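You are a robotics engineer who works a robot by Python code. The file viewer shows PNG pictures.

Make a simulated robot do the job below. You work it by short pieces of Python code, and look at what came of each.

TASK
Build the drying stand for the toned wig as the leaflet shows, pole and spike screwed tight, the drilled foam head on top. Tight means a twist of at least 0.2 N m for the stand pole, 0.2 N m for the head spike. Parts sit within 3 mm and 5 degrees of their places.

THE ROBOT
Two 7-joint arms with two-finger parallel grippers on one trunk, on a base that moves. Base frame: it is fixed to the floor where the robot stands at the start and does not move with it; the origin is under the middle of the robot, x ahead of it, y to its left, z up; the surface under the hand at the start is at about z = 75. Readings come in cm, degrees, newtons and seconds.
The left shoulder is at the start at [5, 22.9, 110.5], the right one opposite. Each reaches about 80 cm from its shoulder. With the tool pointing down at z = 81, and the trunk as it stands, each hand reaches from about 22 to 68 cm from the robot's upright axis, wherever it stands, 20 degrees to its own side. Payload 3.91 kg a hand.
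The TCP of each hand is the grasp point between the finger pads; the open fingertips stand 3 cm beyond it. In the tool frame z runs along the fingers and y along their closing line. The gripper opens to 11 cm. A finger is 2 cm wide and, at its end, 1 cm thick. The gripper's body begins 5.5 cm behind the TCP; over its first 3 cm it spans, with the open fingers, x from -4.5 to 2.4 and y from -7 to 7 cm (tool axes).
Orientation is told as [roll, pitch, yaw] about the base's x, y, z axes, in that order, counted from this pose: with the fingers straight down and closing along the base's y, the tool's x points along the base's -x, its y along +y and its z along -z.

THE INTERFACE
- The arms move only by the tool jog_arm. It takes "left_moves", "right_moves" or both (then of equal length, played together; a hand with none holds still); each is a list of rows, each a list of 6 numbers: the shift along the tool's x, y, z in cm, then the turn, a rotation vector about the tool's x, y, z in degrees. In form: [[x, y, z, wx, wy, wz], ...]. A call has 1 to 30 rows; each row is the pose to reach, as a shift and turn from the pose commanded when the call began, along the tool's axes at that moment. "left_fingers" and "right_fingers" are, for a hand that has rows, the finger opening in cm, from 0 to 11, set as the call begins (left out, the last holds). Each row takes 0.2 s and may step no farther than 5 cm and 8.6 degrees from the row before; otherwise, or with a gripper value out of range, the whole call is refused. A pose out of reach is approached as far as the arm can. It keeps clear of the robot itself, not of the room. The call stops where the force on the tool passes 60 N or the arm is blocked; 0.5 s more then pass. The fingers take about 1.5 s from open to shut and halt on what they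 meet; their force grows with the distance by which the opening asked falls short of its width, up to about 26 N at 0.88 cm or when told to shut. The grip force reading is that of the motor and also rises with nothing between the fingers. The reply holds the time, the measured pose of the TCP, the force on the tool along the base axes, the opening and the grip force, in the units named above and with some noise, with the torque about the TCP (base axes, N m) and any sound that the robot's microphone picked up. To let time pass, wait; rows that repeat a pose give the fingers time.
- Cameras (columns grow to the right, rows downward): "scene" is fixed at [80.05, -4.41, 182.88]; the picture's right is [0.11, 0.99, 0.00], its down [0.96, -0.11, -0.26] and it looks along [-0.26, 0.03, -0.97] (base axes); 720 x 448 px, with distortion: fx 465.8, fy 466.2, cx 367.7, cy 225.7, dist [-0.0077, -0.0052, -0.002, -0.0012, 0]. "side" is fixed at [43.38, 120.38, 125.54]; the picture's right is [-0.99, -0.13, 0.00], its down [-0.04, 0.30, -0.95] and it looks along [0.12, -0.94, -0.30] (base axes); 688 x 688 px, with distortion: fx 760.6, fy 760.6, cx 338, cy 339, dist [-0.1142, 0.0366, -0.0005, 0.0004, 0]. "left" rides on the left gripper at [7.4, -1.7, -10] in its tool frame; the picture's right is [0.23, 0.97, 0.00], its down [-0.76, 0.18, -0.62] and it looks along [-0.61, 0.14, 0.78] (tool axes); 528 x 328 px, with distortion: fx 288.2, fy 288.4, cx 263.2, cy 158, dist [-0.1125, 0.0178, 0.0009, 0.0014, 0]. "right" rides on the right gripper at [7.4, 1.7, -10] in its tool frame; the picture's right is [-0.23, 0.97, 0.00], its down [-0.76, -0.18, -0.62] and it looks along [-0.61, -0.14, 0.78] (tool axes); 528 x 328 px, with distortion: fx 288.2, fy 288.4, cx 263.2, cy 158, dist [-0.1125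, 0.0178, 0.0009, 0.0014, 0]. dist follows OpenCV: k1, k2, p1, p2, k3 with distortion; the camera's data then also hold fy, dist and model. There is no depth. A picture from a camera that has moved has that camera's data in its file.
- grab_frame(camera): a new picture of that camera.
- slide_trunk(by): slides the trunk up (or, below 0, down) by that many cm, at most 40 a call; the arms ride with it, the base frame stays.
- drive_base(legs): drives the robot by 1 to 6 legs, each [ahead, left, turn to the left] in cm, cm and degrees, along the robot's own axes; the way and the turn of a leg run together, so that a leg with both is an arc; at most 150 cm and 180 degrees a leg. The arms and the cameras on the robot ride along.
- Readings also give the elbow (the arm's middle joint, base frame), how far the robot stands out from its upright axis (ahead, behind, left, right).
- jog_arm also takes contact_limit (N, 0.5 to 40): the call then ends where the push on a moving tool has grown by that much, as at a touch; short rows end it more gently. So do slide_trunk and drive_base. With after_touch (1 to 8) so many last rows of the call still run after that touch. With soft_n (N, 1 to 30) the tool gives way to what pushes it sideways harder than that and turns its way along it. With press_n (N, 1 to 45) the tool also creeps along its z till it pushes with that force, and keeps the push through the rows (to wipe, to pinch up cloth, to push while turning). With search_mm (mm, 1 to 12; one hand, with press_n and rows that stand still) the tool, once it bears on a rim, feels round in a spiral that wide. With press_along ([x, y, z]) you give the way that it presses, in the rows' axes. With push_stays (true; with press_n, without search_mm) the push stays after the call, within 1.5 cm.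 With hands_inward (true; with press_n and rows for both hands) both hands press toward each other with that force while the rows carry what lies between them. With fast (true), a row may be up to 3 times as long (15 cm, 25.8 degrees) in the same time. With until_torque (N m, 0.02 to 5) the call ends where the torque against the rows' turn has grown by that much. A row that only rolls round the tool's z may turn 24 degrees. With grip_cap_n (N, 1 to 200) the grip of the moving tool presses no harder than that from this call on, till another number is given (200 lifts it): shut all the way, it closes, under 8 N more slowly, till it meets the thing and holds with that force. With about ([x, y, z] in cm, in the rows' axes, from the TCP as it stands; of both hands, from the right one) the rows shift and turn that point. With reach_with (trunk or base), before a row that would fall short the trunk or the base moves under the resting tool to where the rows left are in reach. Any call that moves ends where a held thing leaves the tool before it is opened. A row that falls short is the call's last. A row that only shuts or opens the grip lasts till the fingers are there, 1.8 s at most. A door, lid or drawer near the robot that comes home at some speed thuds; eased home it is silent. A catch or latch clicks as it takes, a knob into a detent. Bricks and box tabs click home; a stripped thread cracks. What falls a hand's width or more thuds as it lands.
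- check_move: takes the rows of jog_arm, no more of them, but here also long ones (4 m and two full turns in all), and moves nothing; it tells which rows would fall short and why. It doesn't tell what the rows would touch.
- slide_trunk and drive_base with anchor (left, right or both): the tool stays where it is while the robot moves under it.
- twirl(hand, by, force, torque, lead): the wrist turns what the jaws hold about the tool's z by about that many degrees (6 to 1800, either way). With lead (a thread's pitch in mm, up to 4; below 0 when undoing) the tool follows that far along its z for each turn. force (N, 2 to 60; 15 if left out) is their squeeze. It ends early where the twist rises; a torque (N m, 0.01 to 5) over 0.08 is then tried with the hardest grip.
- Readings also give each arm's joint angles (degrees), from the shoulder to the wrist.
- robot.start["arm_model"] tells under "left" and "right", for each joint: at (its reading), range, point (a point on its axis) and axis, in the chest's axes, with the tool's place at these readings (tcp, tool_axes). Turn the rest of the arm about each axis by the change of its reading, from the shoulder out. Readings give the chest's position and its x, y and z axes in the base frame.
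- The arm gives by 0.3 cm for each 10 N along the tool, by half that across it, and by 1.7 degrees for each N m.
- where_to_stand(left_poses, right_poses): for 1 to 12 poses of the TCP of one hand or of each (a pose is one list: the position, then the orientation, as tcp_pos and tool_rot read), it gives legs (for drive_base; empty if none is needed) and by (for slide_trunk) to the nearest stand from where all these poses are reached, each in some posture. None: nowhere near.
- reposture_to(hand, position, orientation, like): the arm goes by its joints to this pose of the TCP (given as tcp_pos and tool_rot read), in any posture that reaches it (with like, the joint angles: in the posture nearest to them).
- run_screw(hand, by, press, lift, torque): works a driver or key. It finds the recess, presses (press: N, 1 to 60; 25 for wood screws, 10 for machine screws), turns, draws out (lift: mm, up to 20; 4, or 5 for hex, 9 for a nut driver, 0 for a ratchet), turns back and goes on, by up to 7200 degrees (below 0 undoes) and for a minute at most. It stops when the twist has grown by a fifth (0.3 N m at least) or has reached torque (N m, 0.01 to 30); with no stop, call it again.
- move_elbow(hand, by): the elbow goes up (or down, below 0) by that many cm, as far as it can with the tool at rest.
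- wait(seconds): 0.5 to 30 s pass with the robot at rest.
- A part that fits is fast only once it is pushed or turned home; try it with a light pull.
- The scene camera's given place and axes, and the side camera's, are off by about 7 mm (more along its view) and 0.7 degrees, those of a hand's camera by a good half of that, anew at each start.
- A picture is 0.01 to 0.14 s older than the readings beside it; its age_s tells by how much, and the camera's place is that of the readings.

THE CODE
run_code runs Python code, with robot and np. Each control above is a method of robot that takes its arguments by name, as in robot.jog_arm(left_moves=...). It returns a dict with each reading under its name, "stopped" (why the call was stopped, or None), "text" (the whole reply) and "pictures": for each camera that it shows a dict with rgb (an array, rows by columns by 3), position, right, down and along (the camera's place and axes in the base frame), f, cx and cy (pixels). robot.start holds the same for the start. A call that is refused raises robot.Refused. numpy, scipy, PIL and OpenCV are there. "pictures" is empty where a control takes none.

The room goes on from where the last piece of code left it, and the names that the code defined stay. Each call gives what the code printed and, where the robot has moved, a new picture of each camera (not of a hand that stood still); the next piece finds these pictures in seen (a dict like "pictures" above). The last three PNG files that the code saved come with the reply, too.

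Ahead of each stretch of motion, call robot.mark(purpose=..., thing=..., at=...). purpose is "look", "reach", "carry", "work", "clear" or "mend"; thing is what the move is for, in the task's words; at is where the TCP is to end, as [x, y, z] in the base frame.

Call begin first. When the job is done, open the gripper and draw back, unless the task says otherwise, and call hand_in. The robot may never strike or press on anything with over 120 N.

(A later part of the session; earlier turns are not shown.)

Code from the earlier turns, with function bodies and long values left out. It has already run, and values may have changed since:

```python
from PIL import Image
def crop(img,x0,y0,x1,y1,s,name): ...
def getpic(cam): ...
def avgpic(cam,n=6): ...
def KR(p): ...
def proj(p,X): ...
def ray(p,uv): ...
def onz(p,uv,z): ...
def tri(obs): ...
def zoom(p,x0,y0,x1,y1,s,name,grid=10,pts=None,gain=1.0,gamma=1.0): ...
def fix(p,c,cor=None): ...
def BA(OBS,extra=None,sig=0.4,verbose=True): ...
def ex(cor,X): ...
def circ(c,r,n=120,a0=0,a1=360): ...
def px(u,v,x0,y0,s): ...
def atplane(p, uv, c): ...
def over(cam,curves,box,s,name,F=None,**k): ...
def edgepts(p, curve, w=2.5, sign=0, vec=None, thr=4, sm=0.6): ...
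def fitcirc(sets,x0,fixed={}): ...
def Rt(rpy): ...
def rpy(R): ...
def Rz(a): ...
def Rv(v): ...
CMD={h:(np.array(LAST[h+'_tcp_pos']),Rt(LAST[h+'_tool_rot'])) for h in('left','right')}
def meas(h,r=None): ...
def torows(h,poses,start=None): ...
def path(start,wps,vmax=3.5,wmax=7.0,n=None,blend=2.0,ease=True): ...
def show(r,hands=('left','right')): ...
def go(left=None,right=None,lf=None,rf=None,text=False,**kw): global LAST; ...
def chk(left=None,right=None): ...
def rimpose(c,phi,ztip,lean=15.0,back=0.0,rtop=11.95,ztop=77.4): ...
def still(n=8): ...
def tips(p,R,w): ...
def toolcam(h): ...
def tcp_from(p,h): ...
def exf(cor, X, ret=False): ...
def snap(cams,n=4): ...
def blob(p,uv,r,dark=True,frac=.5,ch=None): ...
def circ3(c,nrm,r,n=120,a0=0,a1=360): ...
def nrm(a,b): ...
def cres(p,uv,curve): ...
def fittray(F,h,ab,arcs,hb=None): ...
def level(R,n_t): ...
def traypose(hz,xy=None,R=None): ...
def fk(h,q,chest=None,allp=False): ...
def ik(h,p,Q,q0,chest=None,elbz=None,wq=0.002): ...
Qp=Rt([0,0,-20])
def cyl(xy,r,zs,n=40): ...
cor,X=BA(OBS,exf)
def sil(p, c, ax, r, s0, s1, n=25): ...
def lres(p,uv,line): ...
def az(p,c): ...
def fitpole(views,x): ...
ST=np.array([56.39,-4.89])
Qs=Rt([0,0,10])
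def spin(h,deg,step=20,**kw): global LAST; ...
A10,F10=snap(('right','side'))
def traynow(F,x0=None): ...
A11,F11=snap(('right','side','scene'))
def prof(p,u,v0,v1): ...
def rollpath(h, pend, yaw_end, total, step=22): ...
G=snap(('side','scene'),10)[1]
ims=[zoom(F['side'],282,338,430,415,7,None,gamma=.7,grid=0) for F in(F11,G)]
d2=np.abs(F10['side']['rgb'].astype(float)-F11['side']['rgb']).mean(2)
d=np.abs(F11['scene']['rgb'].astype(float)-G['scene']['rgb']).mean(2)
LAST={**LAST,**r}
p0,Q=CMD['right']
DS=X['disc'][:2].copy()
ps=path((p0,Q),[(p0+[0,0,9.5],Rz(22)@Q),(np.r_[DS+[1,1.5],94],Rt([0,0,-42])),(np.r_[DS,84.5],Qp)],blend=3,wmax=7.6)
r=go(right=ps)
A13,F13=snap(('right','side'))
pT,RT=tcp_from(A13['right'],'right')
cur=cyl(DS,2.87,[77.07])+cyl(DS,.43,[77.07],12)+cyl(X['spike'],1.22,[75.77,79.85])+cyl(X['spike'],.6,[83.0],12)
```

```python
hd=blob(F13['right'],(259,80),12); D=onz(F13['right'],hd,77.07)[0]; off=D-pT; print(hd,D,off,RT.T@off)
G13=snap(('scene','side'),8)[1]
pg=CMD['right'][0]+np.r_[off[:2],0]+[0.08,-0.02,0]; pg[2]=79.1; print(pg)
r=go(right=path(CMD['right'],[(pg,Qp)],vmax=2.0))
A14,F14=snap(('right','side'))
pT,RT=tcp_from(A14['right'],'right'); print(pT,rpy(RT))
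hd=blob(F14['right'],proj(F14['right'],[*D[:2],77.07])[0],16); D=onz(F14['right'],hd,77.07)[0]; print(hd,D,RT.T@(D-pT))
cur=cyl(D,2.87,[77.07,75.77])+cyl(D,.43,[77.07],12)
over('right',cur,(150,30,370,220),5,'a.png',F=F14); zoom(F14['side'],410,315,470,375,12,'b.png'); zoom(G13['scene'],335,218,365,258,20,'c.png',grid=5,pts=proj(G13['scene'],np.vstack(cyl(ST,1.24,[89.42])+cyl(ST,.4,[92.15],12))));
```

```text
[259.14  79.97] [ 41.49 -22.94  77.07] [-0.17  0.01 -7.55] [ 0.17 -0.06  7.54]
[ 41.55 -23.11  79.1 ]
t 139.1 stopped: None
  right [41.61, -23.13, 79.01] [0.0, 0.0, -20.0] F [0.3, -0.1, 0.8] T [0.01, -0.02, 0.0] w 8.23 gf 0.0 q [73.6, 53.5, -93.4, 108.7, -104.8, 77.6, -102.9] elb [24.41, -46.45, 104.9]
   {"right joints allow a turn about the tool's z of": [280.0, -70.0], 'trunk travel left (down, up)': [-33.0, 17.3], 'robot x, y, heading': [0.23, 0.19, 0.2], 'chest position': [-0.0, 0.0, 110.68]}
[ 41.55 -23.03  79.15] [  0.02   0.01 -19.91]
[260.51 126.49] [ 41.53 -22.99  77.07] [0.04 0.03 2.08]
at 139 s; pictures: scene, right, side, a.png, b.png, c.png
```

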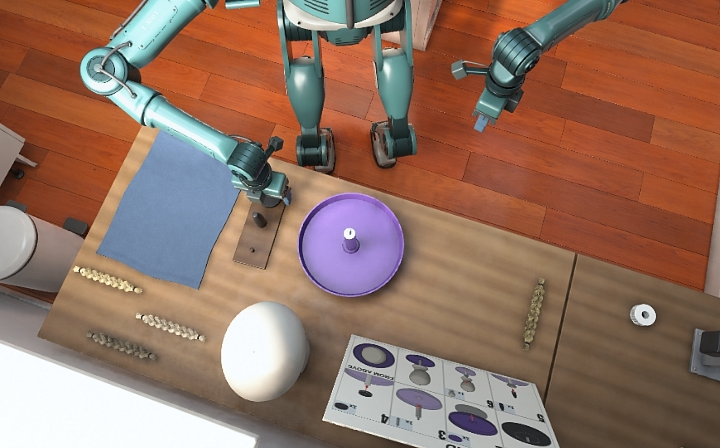

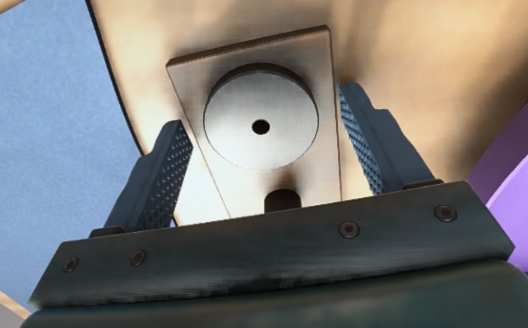

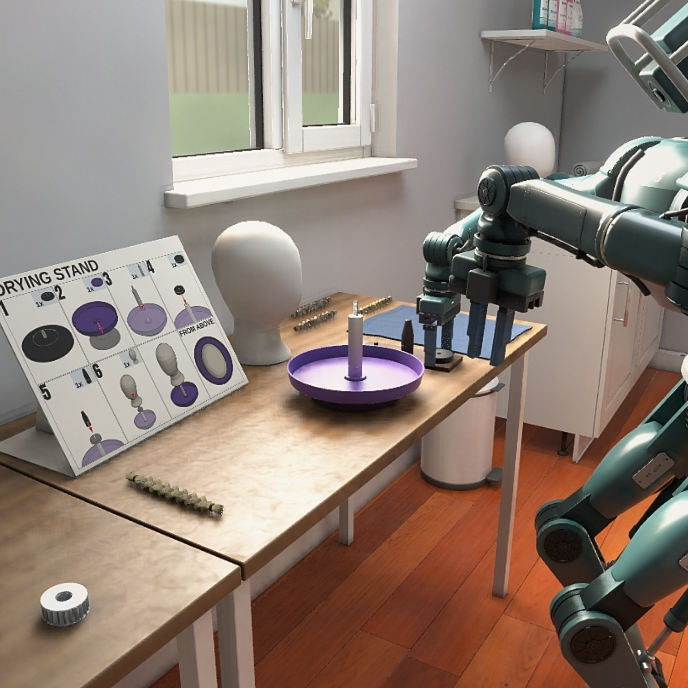

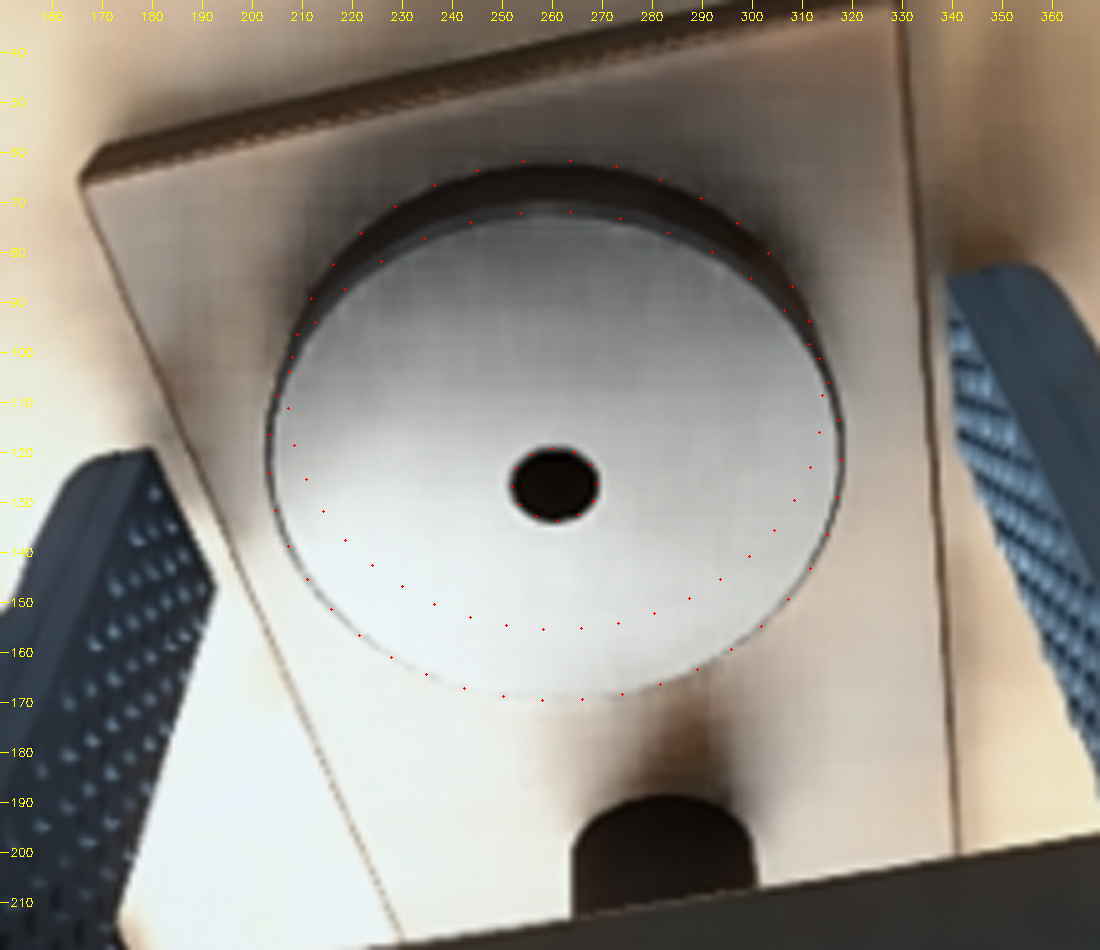

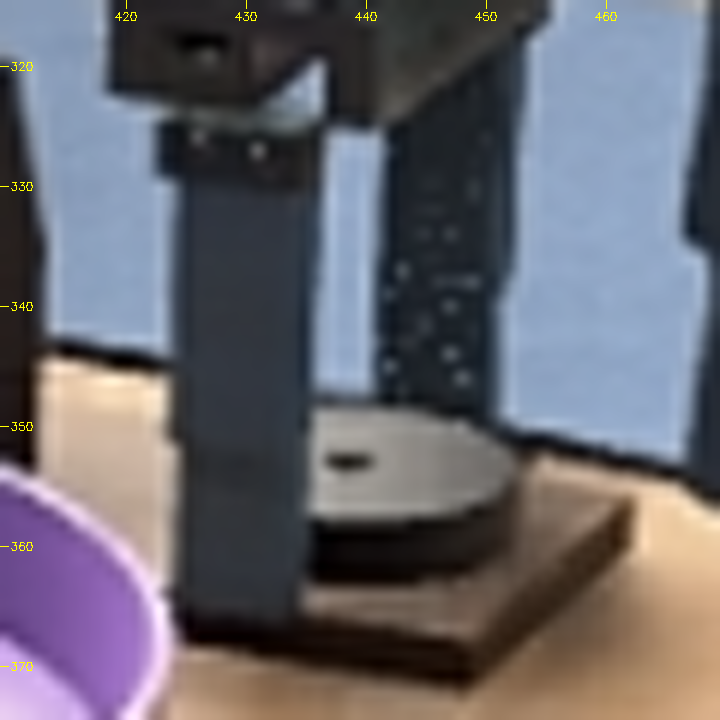

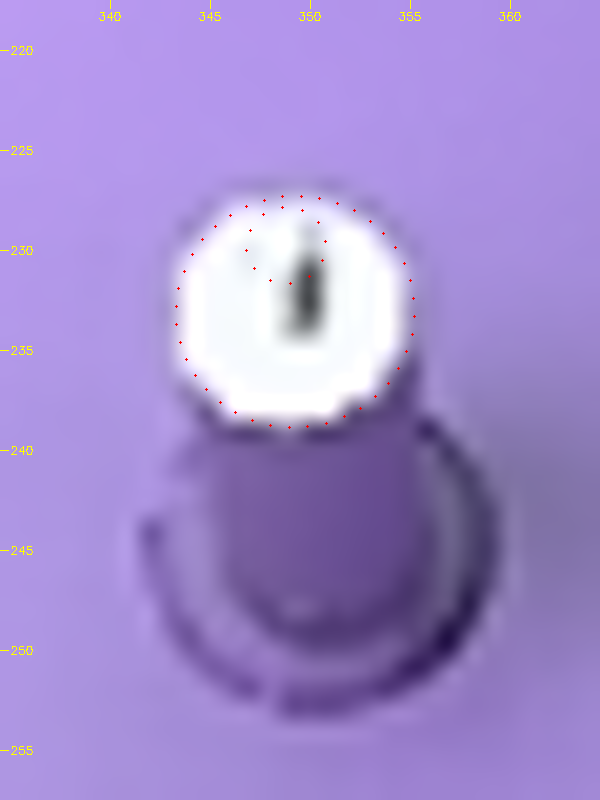

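```python
r=go(right=[CMD['right']]*2,rf=0)
if 5.3<r['right_grip_width']<6.1:
    p0,Q=CMD['right']; Q0y=Rt([0,0,0]); SD=np.array([56.38,-4.93])
    robot.mark(purpose='carry',thing='neck disc',at=[*map(float,SD),92.8])
    ps=path((p0,Q),[(p0+[0,0,7],Q),(np.r_[SD+[-5,-6],98.5],Rt([0,0,-4])),(np.r_[SD+[-.3,-.4],98.2],Q0y),(np.r_[SD,96.6],Q0y)],vmax=3.0,blend=2.5)
    print(np.array([p for p,_ in ps])); r=go(right=ps)
    A15,F15=snap(('right','side','scene'))
    pT,RT=tcp_from(A15['right'],'right'); print(pT,rpy(RT))
    D=pT+RT@[0.04,0,2.08]
    cur=cyl(D,2.87,[D[2],D[2]-1.3])+cyl(D,.43,[D[2]],12)+cyl(ST,1.95,[78.38])+cyl(ST,1.24,[78.38,89.42])+cyl(ST,.4,[92.15],12)
    over('right',cur,(170,0,350,190),5,'a.png',F=F15); over('side',cur,(325,265,385,330),14,'b.png',F=F15);
```

```text
t 140.0 stopped: None
  right [41.6, -23.12, 79.0] [0.0, 0.0, -20.0] F [0.1, -0.1, -0.4] T [0.0, 0.03, 0.0] w 5.68 gf 25.6 q [73.6, 53.5, -93.4, 108.7, -104.9, 77.6, -102.9] elb [24.41, -46.45, 104.9]
   {"right joints allow a turn about the tool's z of": [280.0, -70.0], 'trunk travel left (down, up)': [-33.0, 17.3], 'robot x, y, heading': [0.23, 0.19, 0.2], 'chest position': [-0.0, 0.0, 110.68]}
[[ 41.55 -23.11  79.58]
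 [ 41.55 -23.11  81.  ]
 [ 41.56 -23.1   83.37]
 [ 41.8  -22.8   85.92]
 [ 42.91 -21.42  87.81]
 [ 44.26 -19.75  89.51]
 [ 45.61 -18.08  91.22]
 [ 46.96 -16.41  92.92]
 [ 48.31 -14.74  94.62]
 [ 49.66 -13.07  96.32]
 [ 51.04 -11.36  97.89]
 [ 52.65  -9.41  98.4 ]
 [ 54.41  -7.32  98.3 ]
 [ 55.75  -5.71  97.85]
 [ 56.25  -5.09  96.97]
 [ 56.38  -4.93  96.6 ]]
t 143.5 stopped: None
  right [56.46, -4.84, 96.52] [0.0, 0.2, 0.3] F [0.7, -0.4, -0.6] T [0.03, 0.0, -0.03] w 5.68 gf 26.0 q [92.3, 10.3, -84.2, 60.4, -91.1, 96.6, -130.1] elb [35.79, -26.53, 112.15]
   {"right joints allow a turn about the tool's z of": [300.0, -40.0], 'trunk travel left (down, up)': [-33.0, 17.3], 'robot x, y, heading': [0.23, 0.19, 0.2], 'chest position': [0.01, 0.01, 110.68]}
[56.39 -4.79 96.78] [-0.   -0.01  0.29]
at 144 s; pictures: scene, right, side, a.png, b.png
```

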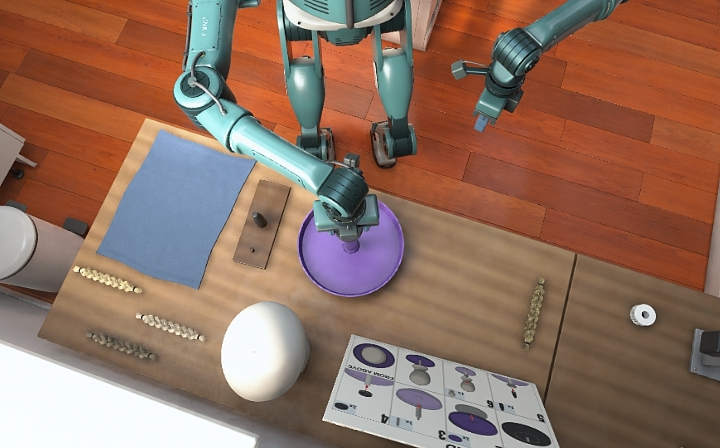

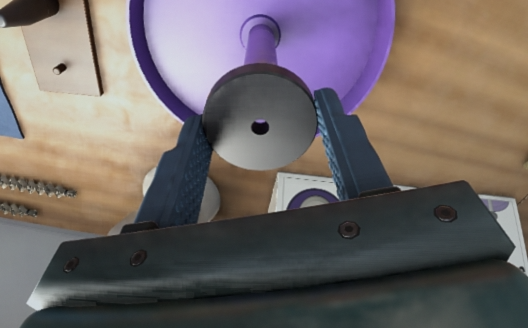

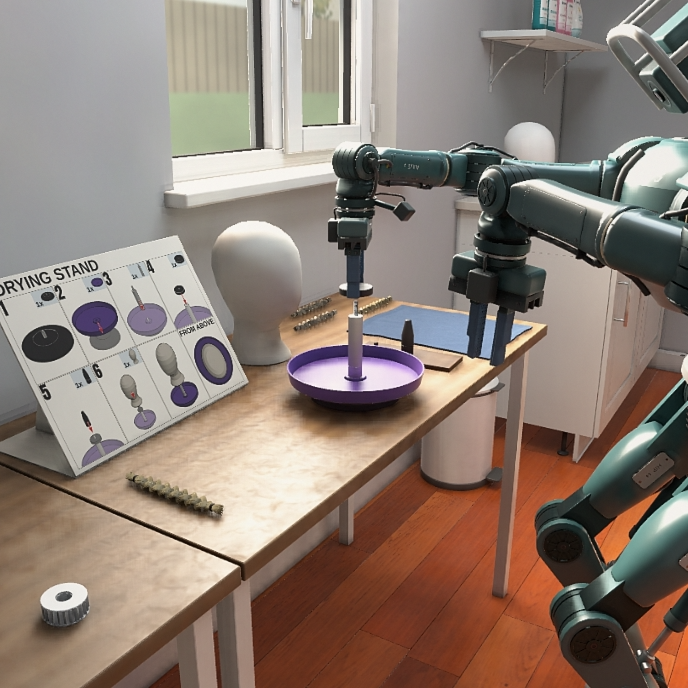

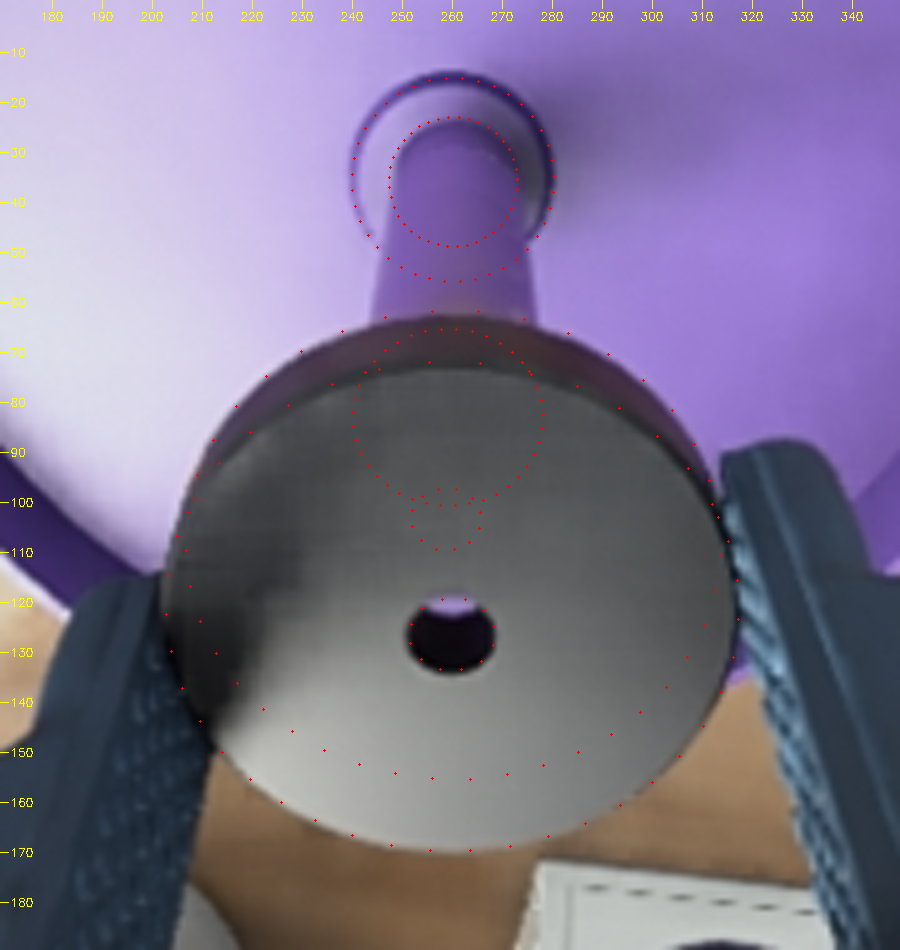

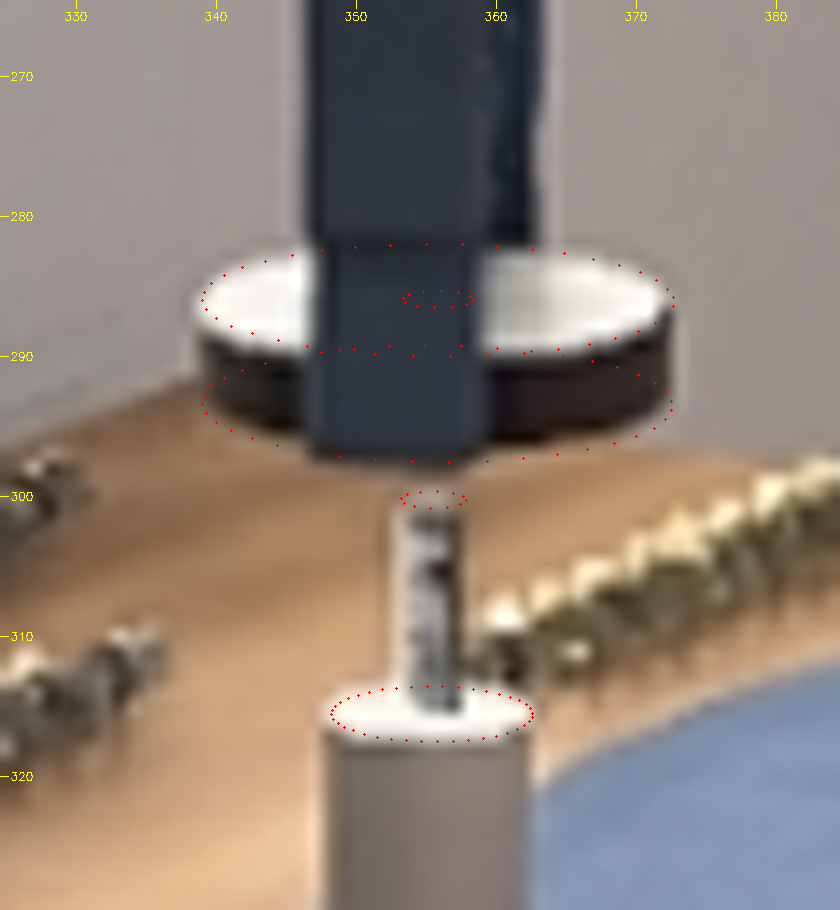

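```python
p0,Q=CMD['right']; d=np.array([0.08,-0.02,0])
ps=[(p0+d+[0,0,-z],Q) for z in(.4,.75,1.0,1.25,1.5,1.8,2.2,2.6,3.0,3.3,3.55,3.75,3.9,4.05,4.2,4.35)]
r=go(right=ps,contact_limit=4)
A16,F16=snap(('right','side'))
pT,RT=tcp_from(A16['right'],'right'); print(pT,rpy(RT))
D=pT+RT@[0.04,0,2.08]
cur=cyl(D,2.87,[D[2],D[2]-1.3])+cyl(ST,1.24,[89.42])
over('right',cur,(170,0,350,190),5,'a.png',F=F16); over('side',cur,(325,275,385,340),14,'b.png',F=F16);
```

```text
t 147.2 stopped: stopped in row 16 (right hand): the force on the tool changed by as much as was asked; the commanded pose now lies on the row's line, as far along as the tool got
  right [56.52, -4.95, 92.51] [0.0, 0.1, 0.2] F [-0.5, -0.4, -1.0] T [0.03, 0.02, 0.0] w 5.68 gf 26.1 q [88.8, 10.6, -85.8, 60.9, -93.0, 92.9, -130.0] elb [35.86, -26.7, 110.03]
   {"right joints allow a turn about the tool's z of": [300.0, -40.0], 'trunk travel left (down, up)': [-32.8, 17.5], 'robot x, y, heading': [0.23, 0.19, 0.2], 'chest position': [-0.0, 0.0, 110.68], 'stopped in row 16 (right hand)': "the force on the tool changed by as much as was asked; the commanded pose now lies on the row's line, as far along as the tool got"}
[56.45 -4.78 92.73] [-0.1  -0.01  0.19]
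at 147 s; pictures: scene, right, side, a.png, b.png
```

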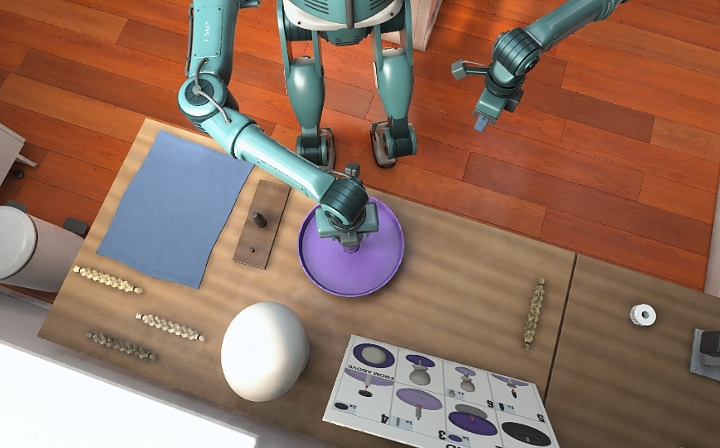

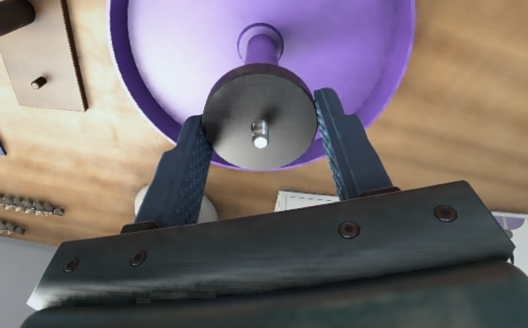

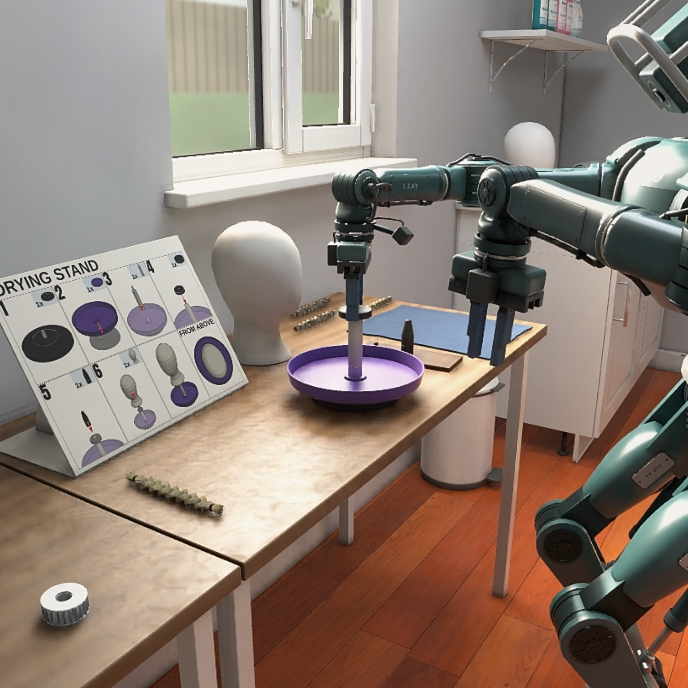

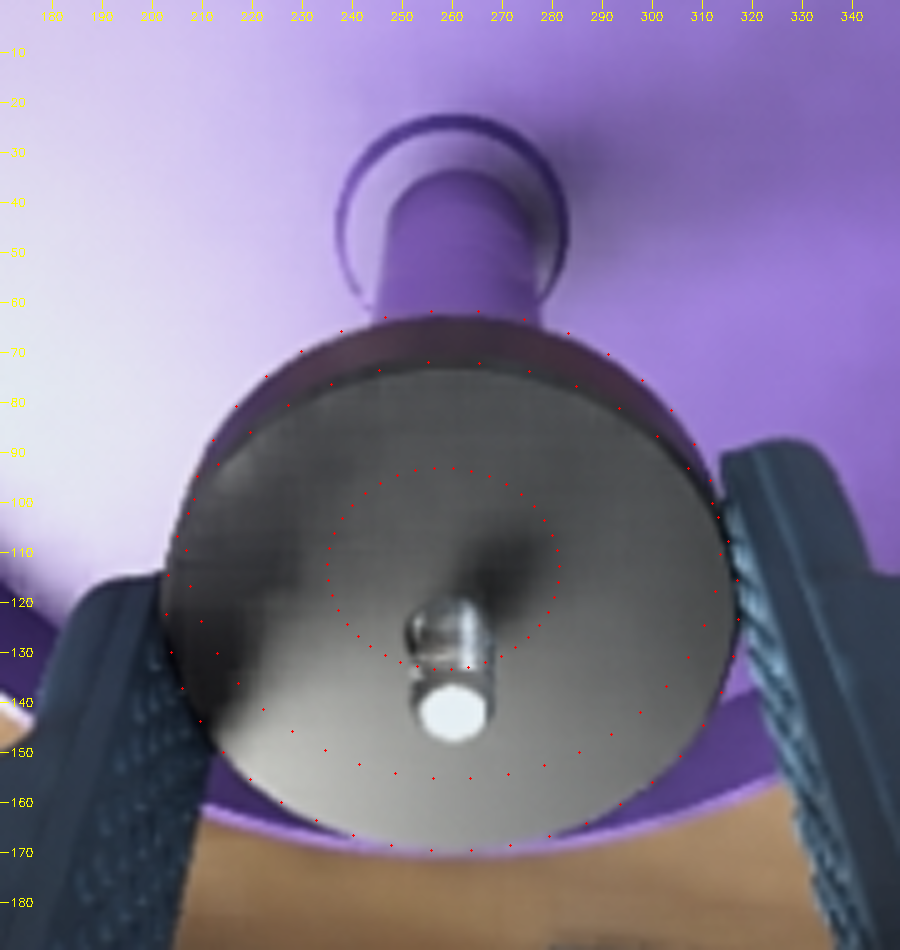

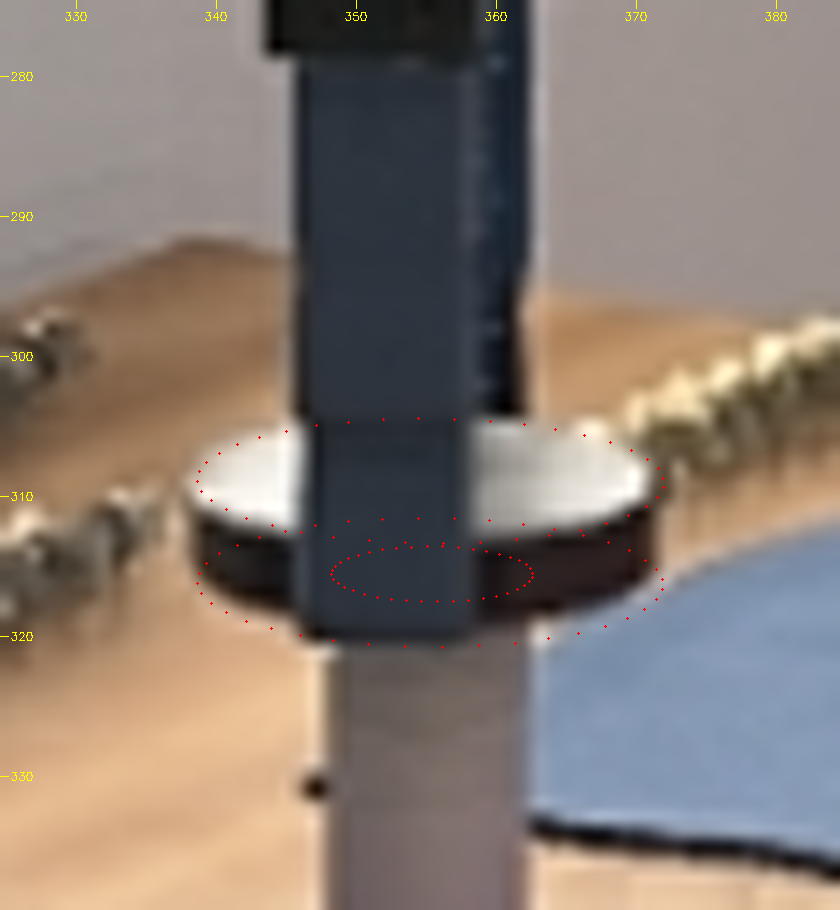

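```python
p0,Q=CMD['right']; SP=X['spike'][:2]+np.array([0.0,0.0])
robot.mark(purpose='clear',thing='neck disc',at=[float(p0[0]),float(p0[1]),97.5])
r=go(right=[(p0,Q)],rf=7.2)
robot.mark(purpose='reach',thing='head spike',at=[*map(float,SP),79.6])
ps=path((p0,Q),[(p0+[0,0,5.5],Q),(np.r_[SP+[1.5,4],95],Rt([0,0,-17])),(np.r_[SP,86.5],Qp)],blend=2.5,vmax=3.2)
print(np.array([p for p,_ in ps])[:6])
r=go(right=ps)
A17,F17=snap(('right','side','scene'))
pT,RT=tcp_from(A17['right'],'right'); print(pT,rpy(RT))
cur=cyl(SP,1.22,[75.77,79.85])+cyl(SP,.6,[83.0],16)
over('right',cur,(200,30,320,150),8,'a.png',F=F17); over('side',cyl(ST,2.87,[90.62,89.42]),(325,285,385,335),14,'b.png',F=F17);
```

```text
t 147.8 stopped: None
  right [56.52, -4.96, 92.51] [0.0, 0.1, 0.2] F [-0.5, -0.5, 0.8] T [0.0, 0.0, -0.01] w 7.21 gf 0.1 q [88.8, 10.6, -85.8, 60.9, -93.0, 92.9, -130.0] elb [35.86, -26.7, 110.03]
   {"right joints allow a turn about the tool's z of": [300.0, -40.0], 'trunk travel left (down, up)': [-32.8, 17.5], 'robot x, y, heading': [0.23, 0.19, 0.2], 'chest position': [-0.0, 0.0, 110.68]}
[[ 56.52  -4.95  93.09]
 [ 56.52  -4.95  94.81]
 [ 56.4   -5.23  97.2 ]
 [ 55.58  -7.19  97.59]
 [ 54.47  -9.81  97.13]
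 [ 53.36 -12.45  96.65]]
t 150.9 stopped: None
  right [47.84, -25.64, 86.62] [-0.1, -0.2, -19.9] F [-0.7, 0.1, 0.5] T [0.0, 0.05, -0.03] w 7.21 gf 0.0 q [80.1, 51.2, -86.0, 97.5, -96.8, 87.1, -113.8] elb [25.82, -45.81, 107.08]
   {"right joints allow a turn about the tool's z of": [280.0, -50.0], 'trunk travel left (down, up)': [-32.8, 17.5], 'robot x, y, heading': [0.23, 0.19, 0.2], 'chest position': [-0.0, 0.0, 110.68]}
[ 47.75 -25.49  86.71] [ -0.04  -0.38 -19.98]
at 151 s; pictures: scene, right, side, a.png, b.png
```

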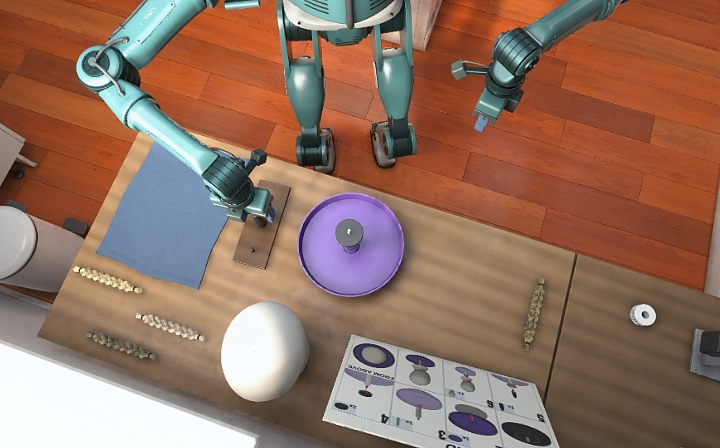

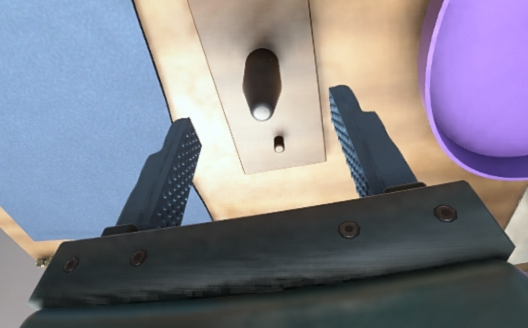

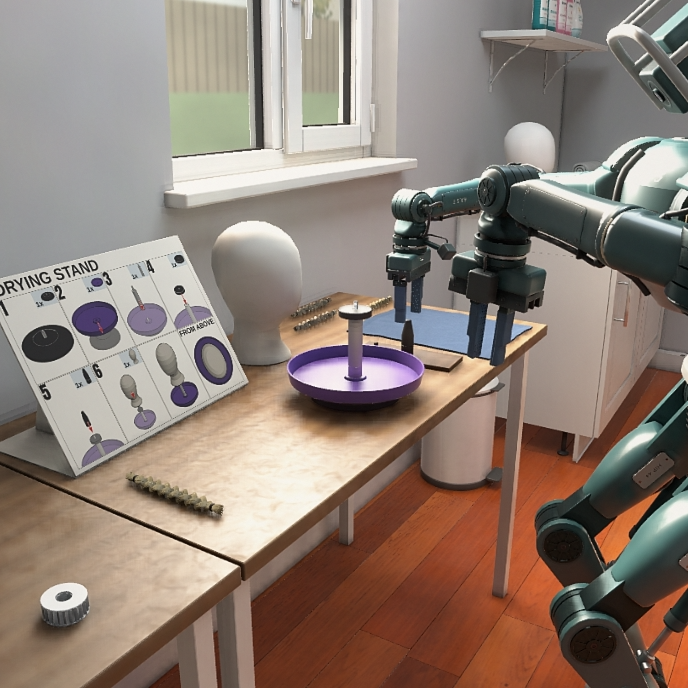

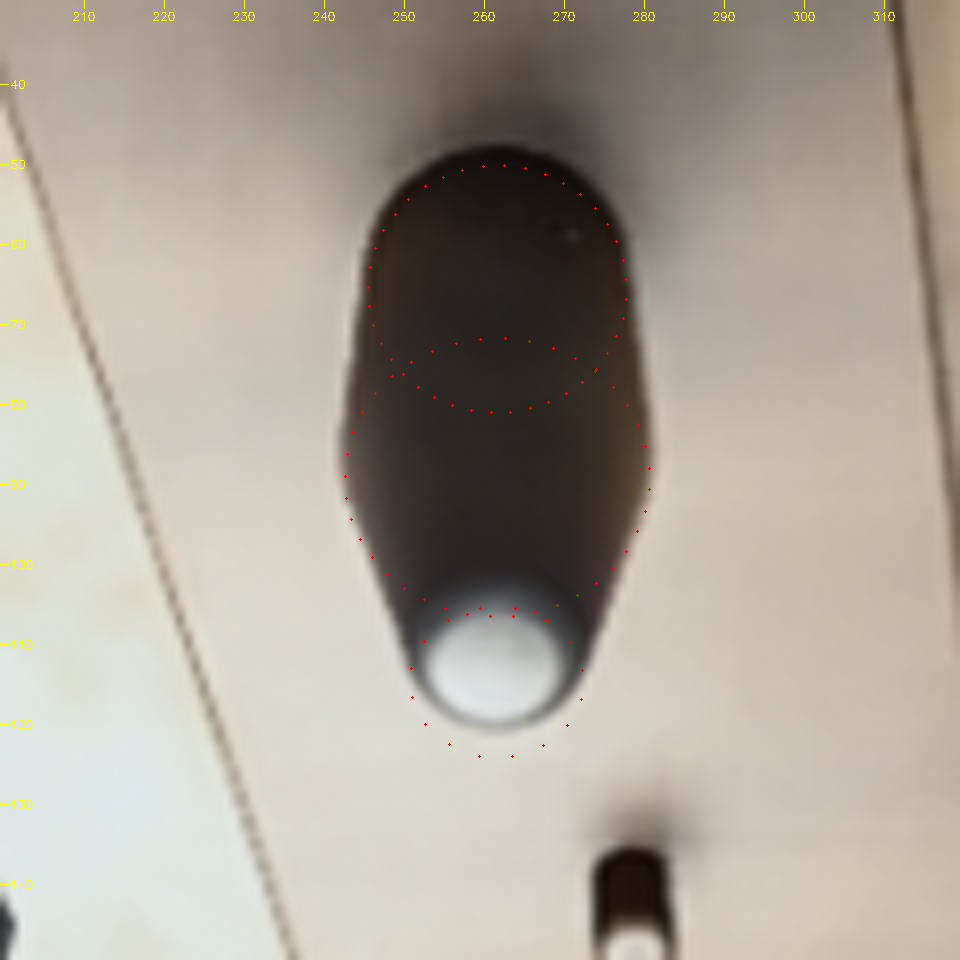

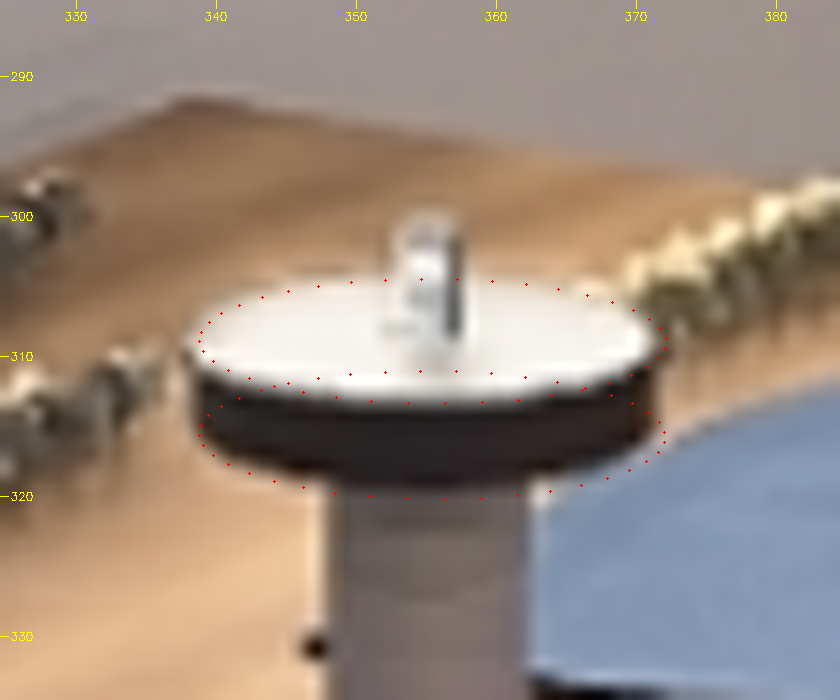

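```python
pg=np.array([47.93,-25.63,79.65])
r=go(right=path(CMD['right'],[(pg,Qp)],vmax=2.2),rf=4.4)
A18,F18=snap(('right',))
pT,RT=tcp_from(A18['right'],'right'); print(pT,rpy(RT))
cur=cyl(pT,1.23,[75.77,79.85])+cyl(pT,.6,[83.0],16)
over('right',cur,(190,70,330,230),6,'a.png',F=F18,gamma=.7);
```

```text
t 152.3 stopped: None
  right [47.9, -25.59, 79.86] [-0.1, -0.2, -19.9] F [-0.5, 0.4, -0.1] T [-0.05, 0.01, 0.02] w 4.38 gf 0.0 q [73.5, 49.5, -88.6, 93.9, -101.8, 79.6, -114.7] elb [25.98, -45.49, 104.83]
   {"right joints allow a turn about the tool's z of": [290.0, -50.0], 'trunk travel left (down, up)': [-32.8, 17.5], 'robot x, y, heading': [0.23, 0.19, 0.2], 'chest position': [-0.0, 0.0, 110.68]}
[ 47.9  -25.65  79.89] [ -0.11  -0.26 -19.99]
at 152 s; pictures: scene, right, side, a.png
```

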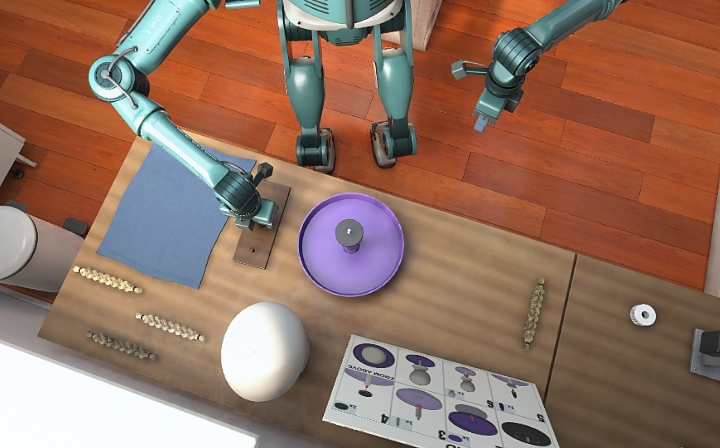

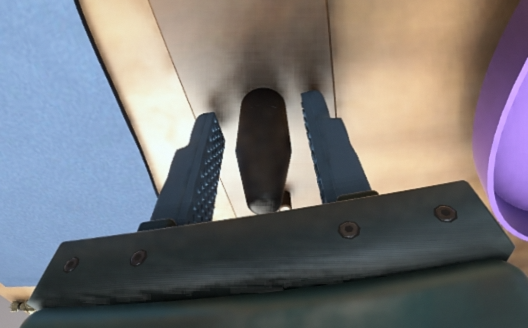

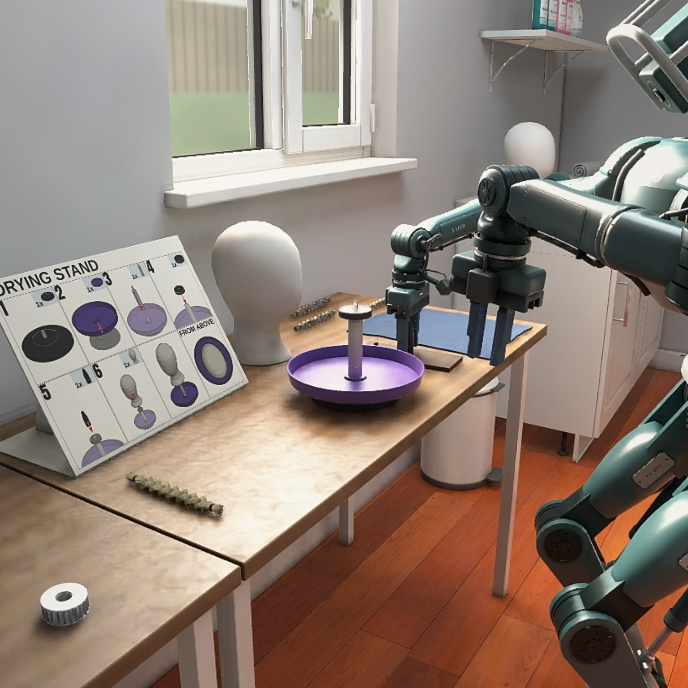

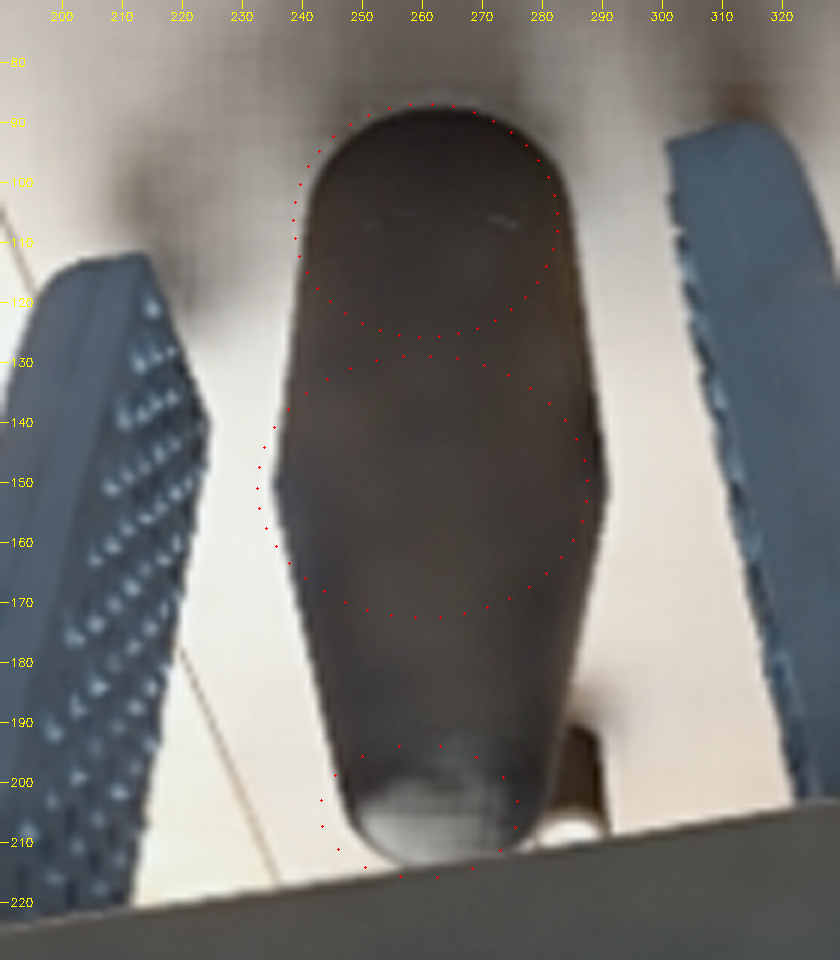

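```python
p0,Q=CMD['right']; p1=p0+Q@np.array([0,0.08,0])
r=go(right=[(p1,Q)]*2,rf=0)
if 2.2<r['right_grip_width']<2.7:
    p0,Q=CMD['right']; SD=np.array([56.46,-4.93])
    robot.mark(purpose='carry',thing='head spike',at=[*map(float,SD),95.3])
    ps=path((p0,Q),[(p0+[0,0,7],Q),(np.r_[SD+[-2.6,-6.5],99.2],Rt([0,0,4])),(np.r_[SD+[-.15,-.4],98.9],Qs),(np.r_[SD,97.2],Qs)],vmax=3.0,blend=2.5)
    r=go(right=ps)
    A19,F19=snap(('right','side'))
    pT,RT=tcp_from(A19['right'],'right'); print(pT,rpy(RT))
    D=pT+RT@[0,0,4.11]
    cur=cyl(D,1.23,[D[2]])+cyl(ST,2.87,[90.62])+cyl(ST,.4,[92.15],12)
    over('right',cur,(190,20,330,170),6,'a.png',F=F19,gamma=.7); over('side',cur,(325,265,385,330),14,'b.png',F=F19);
```

```text
t 153.3 stopped: None
  right [48.02, -25.49, 79.86] [-0.1, -0.2, -19.9] F [0.0, 0.6, 0.6] T [0.01, 0.01, -0.02] w 2.41 gf 25.9 q [73.4, 49.3, -88.6, 93.9, -101.9, 79.6, -114.5] elb [25.98, -45.05, 104.64]
   {"right joints allow a turn about the tool's z of": [290.0, -50.0], 'trunk travel left (down, up)': [-32.8, 17.5], 'robot x, y, heading': [0.23, 0.19, 0.2], 'chest position': [-0.0, 0.0, 110.68]}
t 156.6 stopped: None
  right [56.58, -4.93, 97.47] [0.1, -0.2, 10.1] F [0.0, 0.4, 0.5] T [-0.01, -0.01, -0.02] w 2.41 gf 25.9 q [91.9, 10.4, -82.8, 60.6, -92.1, 97.2, -139.9] elb [35.63, -26.36, 112.59]
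   {"right joints allow a turn about the tool's z of": [310.0, -30.0], 'trunk travel left (down, up)': [-32.8, 17.5], 'robot x, y, heading': [0.23, 0.19, 0.2], 'chest position': [-0.05, -0.03, 111.25]}
[56.39 -4.69 97.42] [ 0.09 -0.23 10.19]
at 157 s; pictures: scene, right, side, a.png, b.png
```

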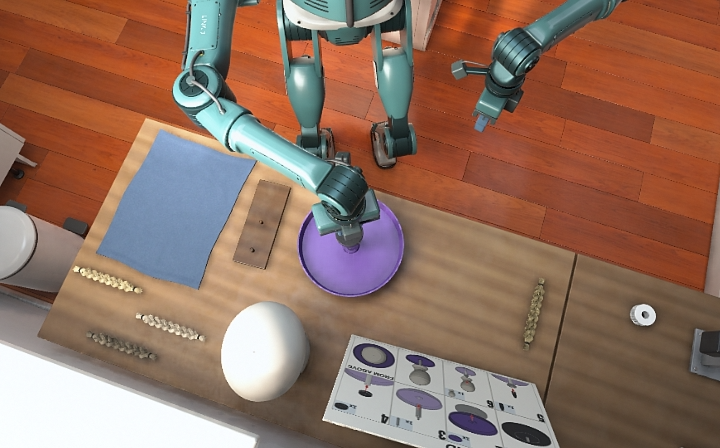

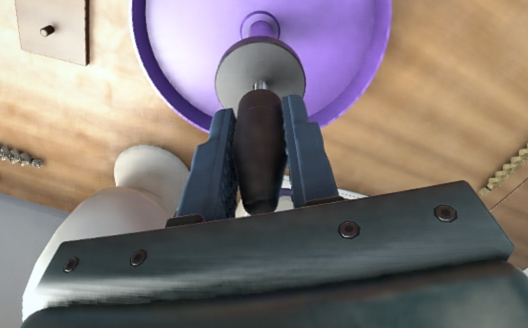

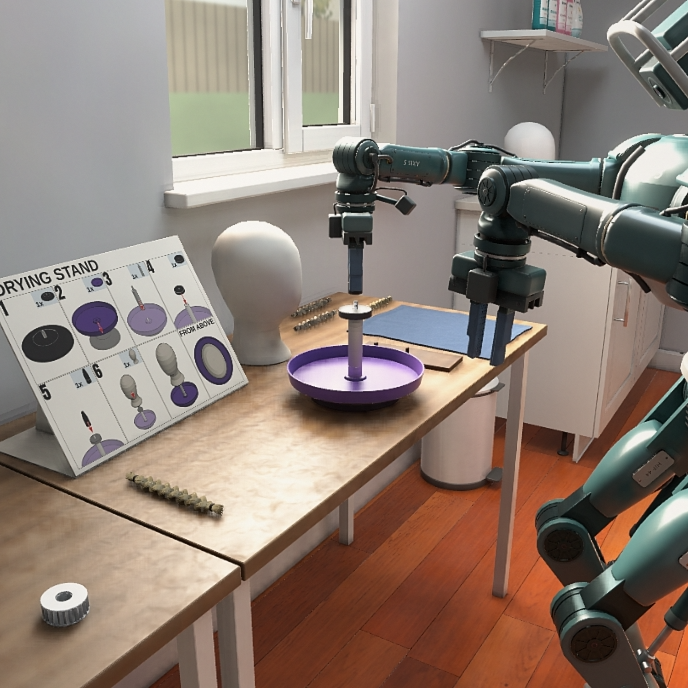

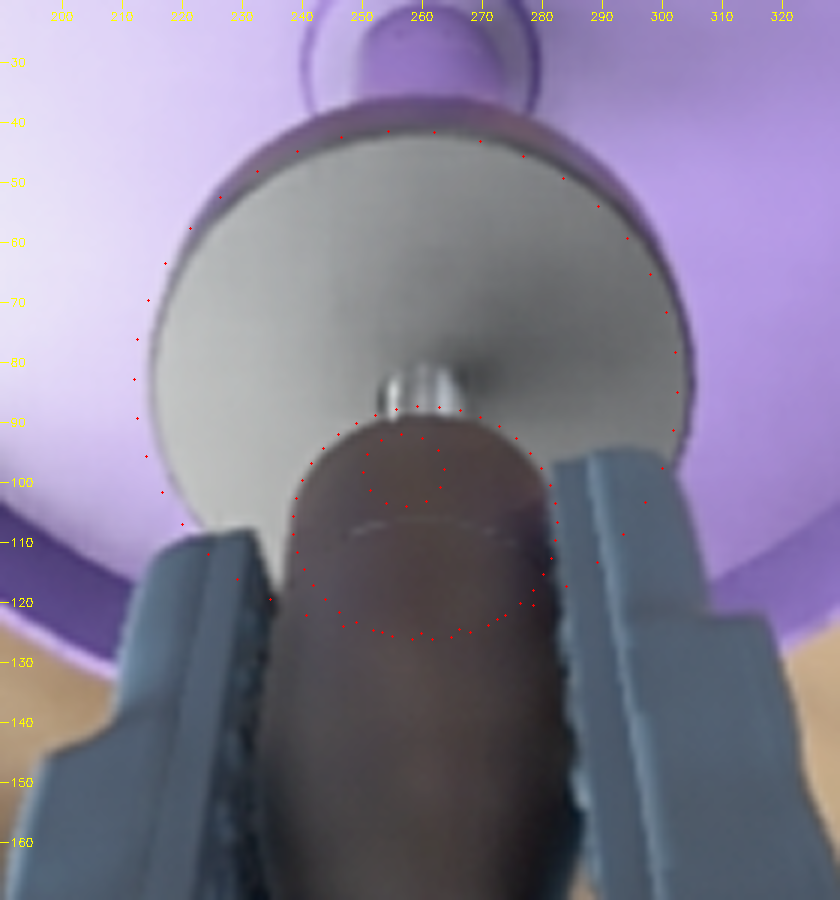

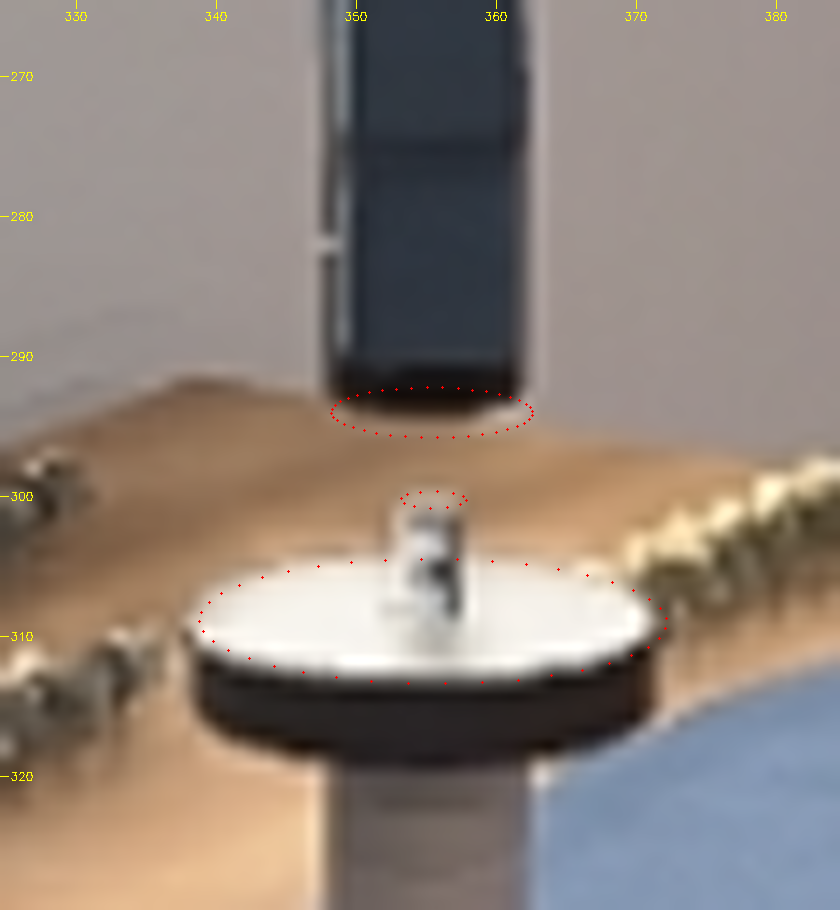

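```python
p0,Q=CMD['right']
ps=[(p0+[0,0,-z],Q) for z in(.35,.7,1.0,1.25,1.45,1.65,1.85,2.05,2.2,2.35,2.5,2.65,2.8)]
r=go(right=ps,contact_limit=4)
A20,F20=snap(('right','side'))
pT,RT=tcp_from(A20['right'],'right'); print(pT,rpy(RT))
zoom(F20['right'],190,20,330,170,6,'a.png',gamma=.7); zoom(F20['side'],325,275,385,330,14,'b.png');
```

```text
t 159.3 stopped: stopped in row 11 (right hand): the force on the tool changed by as much as was asked; the commanded pose now lies on the row's line, as far along as the tool got
  right [56.38, -4.8, 95.02] [0.1, -0.2, 10.1] F [0.3, 0.6, 0.1] T [-0.01, -0.06, 0.0] w 2.41 gf 25.9 q [89.9, 10.8, -83.8, 61.6, -93.2, 95.1, -139.5] elb [35.99, -27.09, 111.19]
   {"right joints allow a turn about the tool's z of": [310.0, -30.0], 'trunk travel left (down, up)': [-33.3, 17.0], 'robot x, y, heading': [0.23, 0.19, 0.2], 'chest position': [-0.05, -0.02, 111.25], 'stopped in row 11 (right hand)': "the force on the tool changed by as much as was asked; the commanded pose now lies on the row's line, as far along as the tool got"}
[56.35 -4.73 95.13] [ 0.02 -0.26 10.07]
at 159 s; pictures: scene, right, side, a.png, b.png
```

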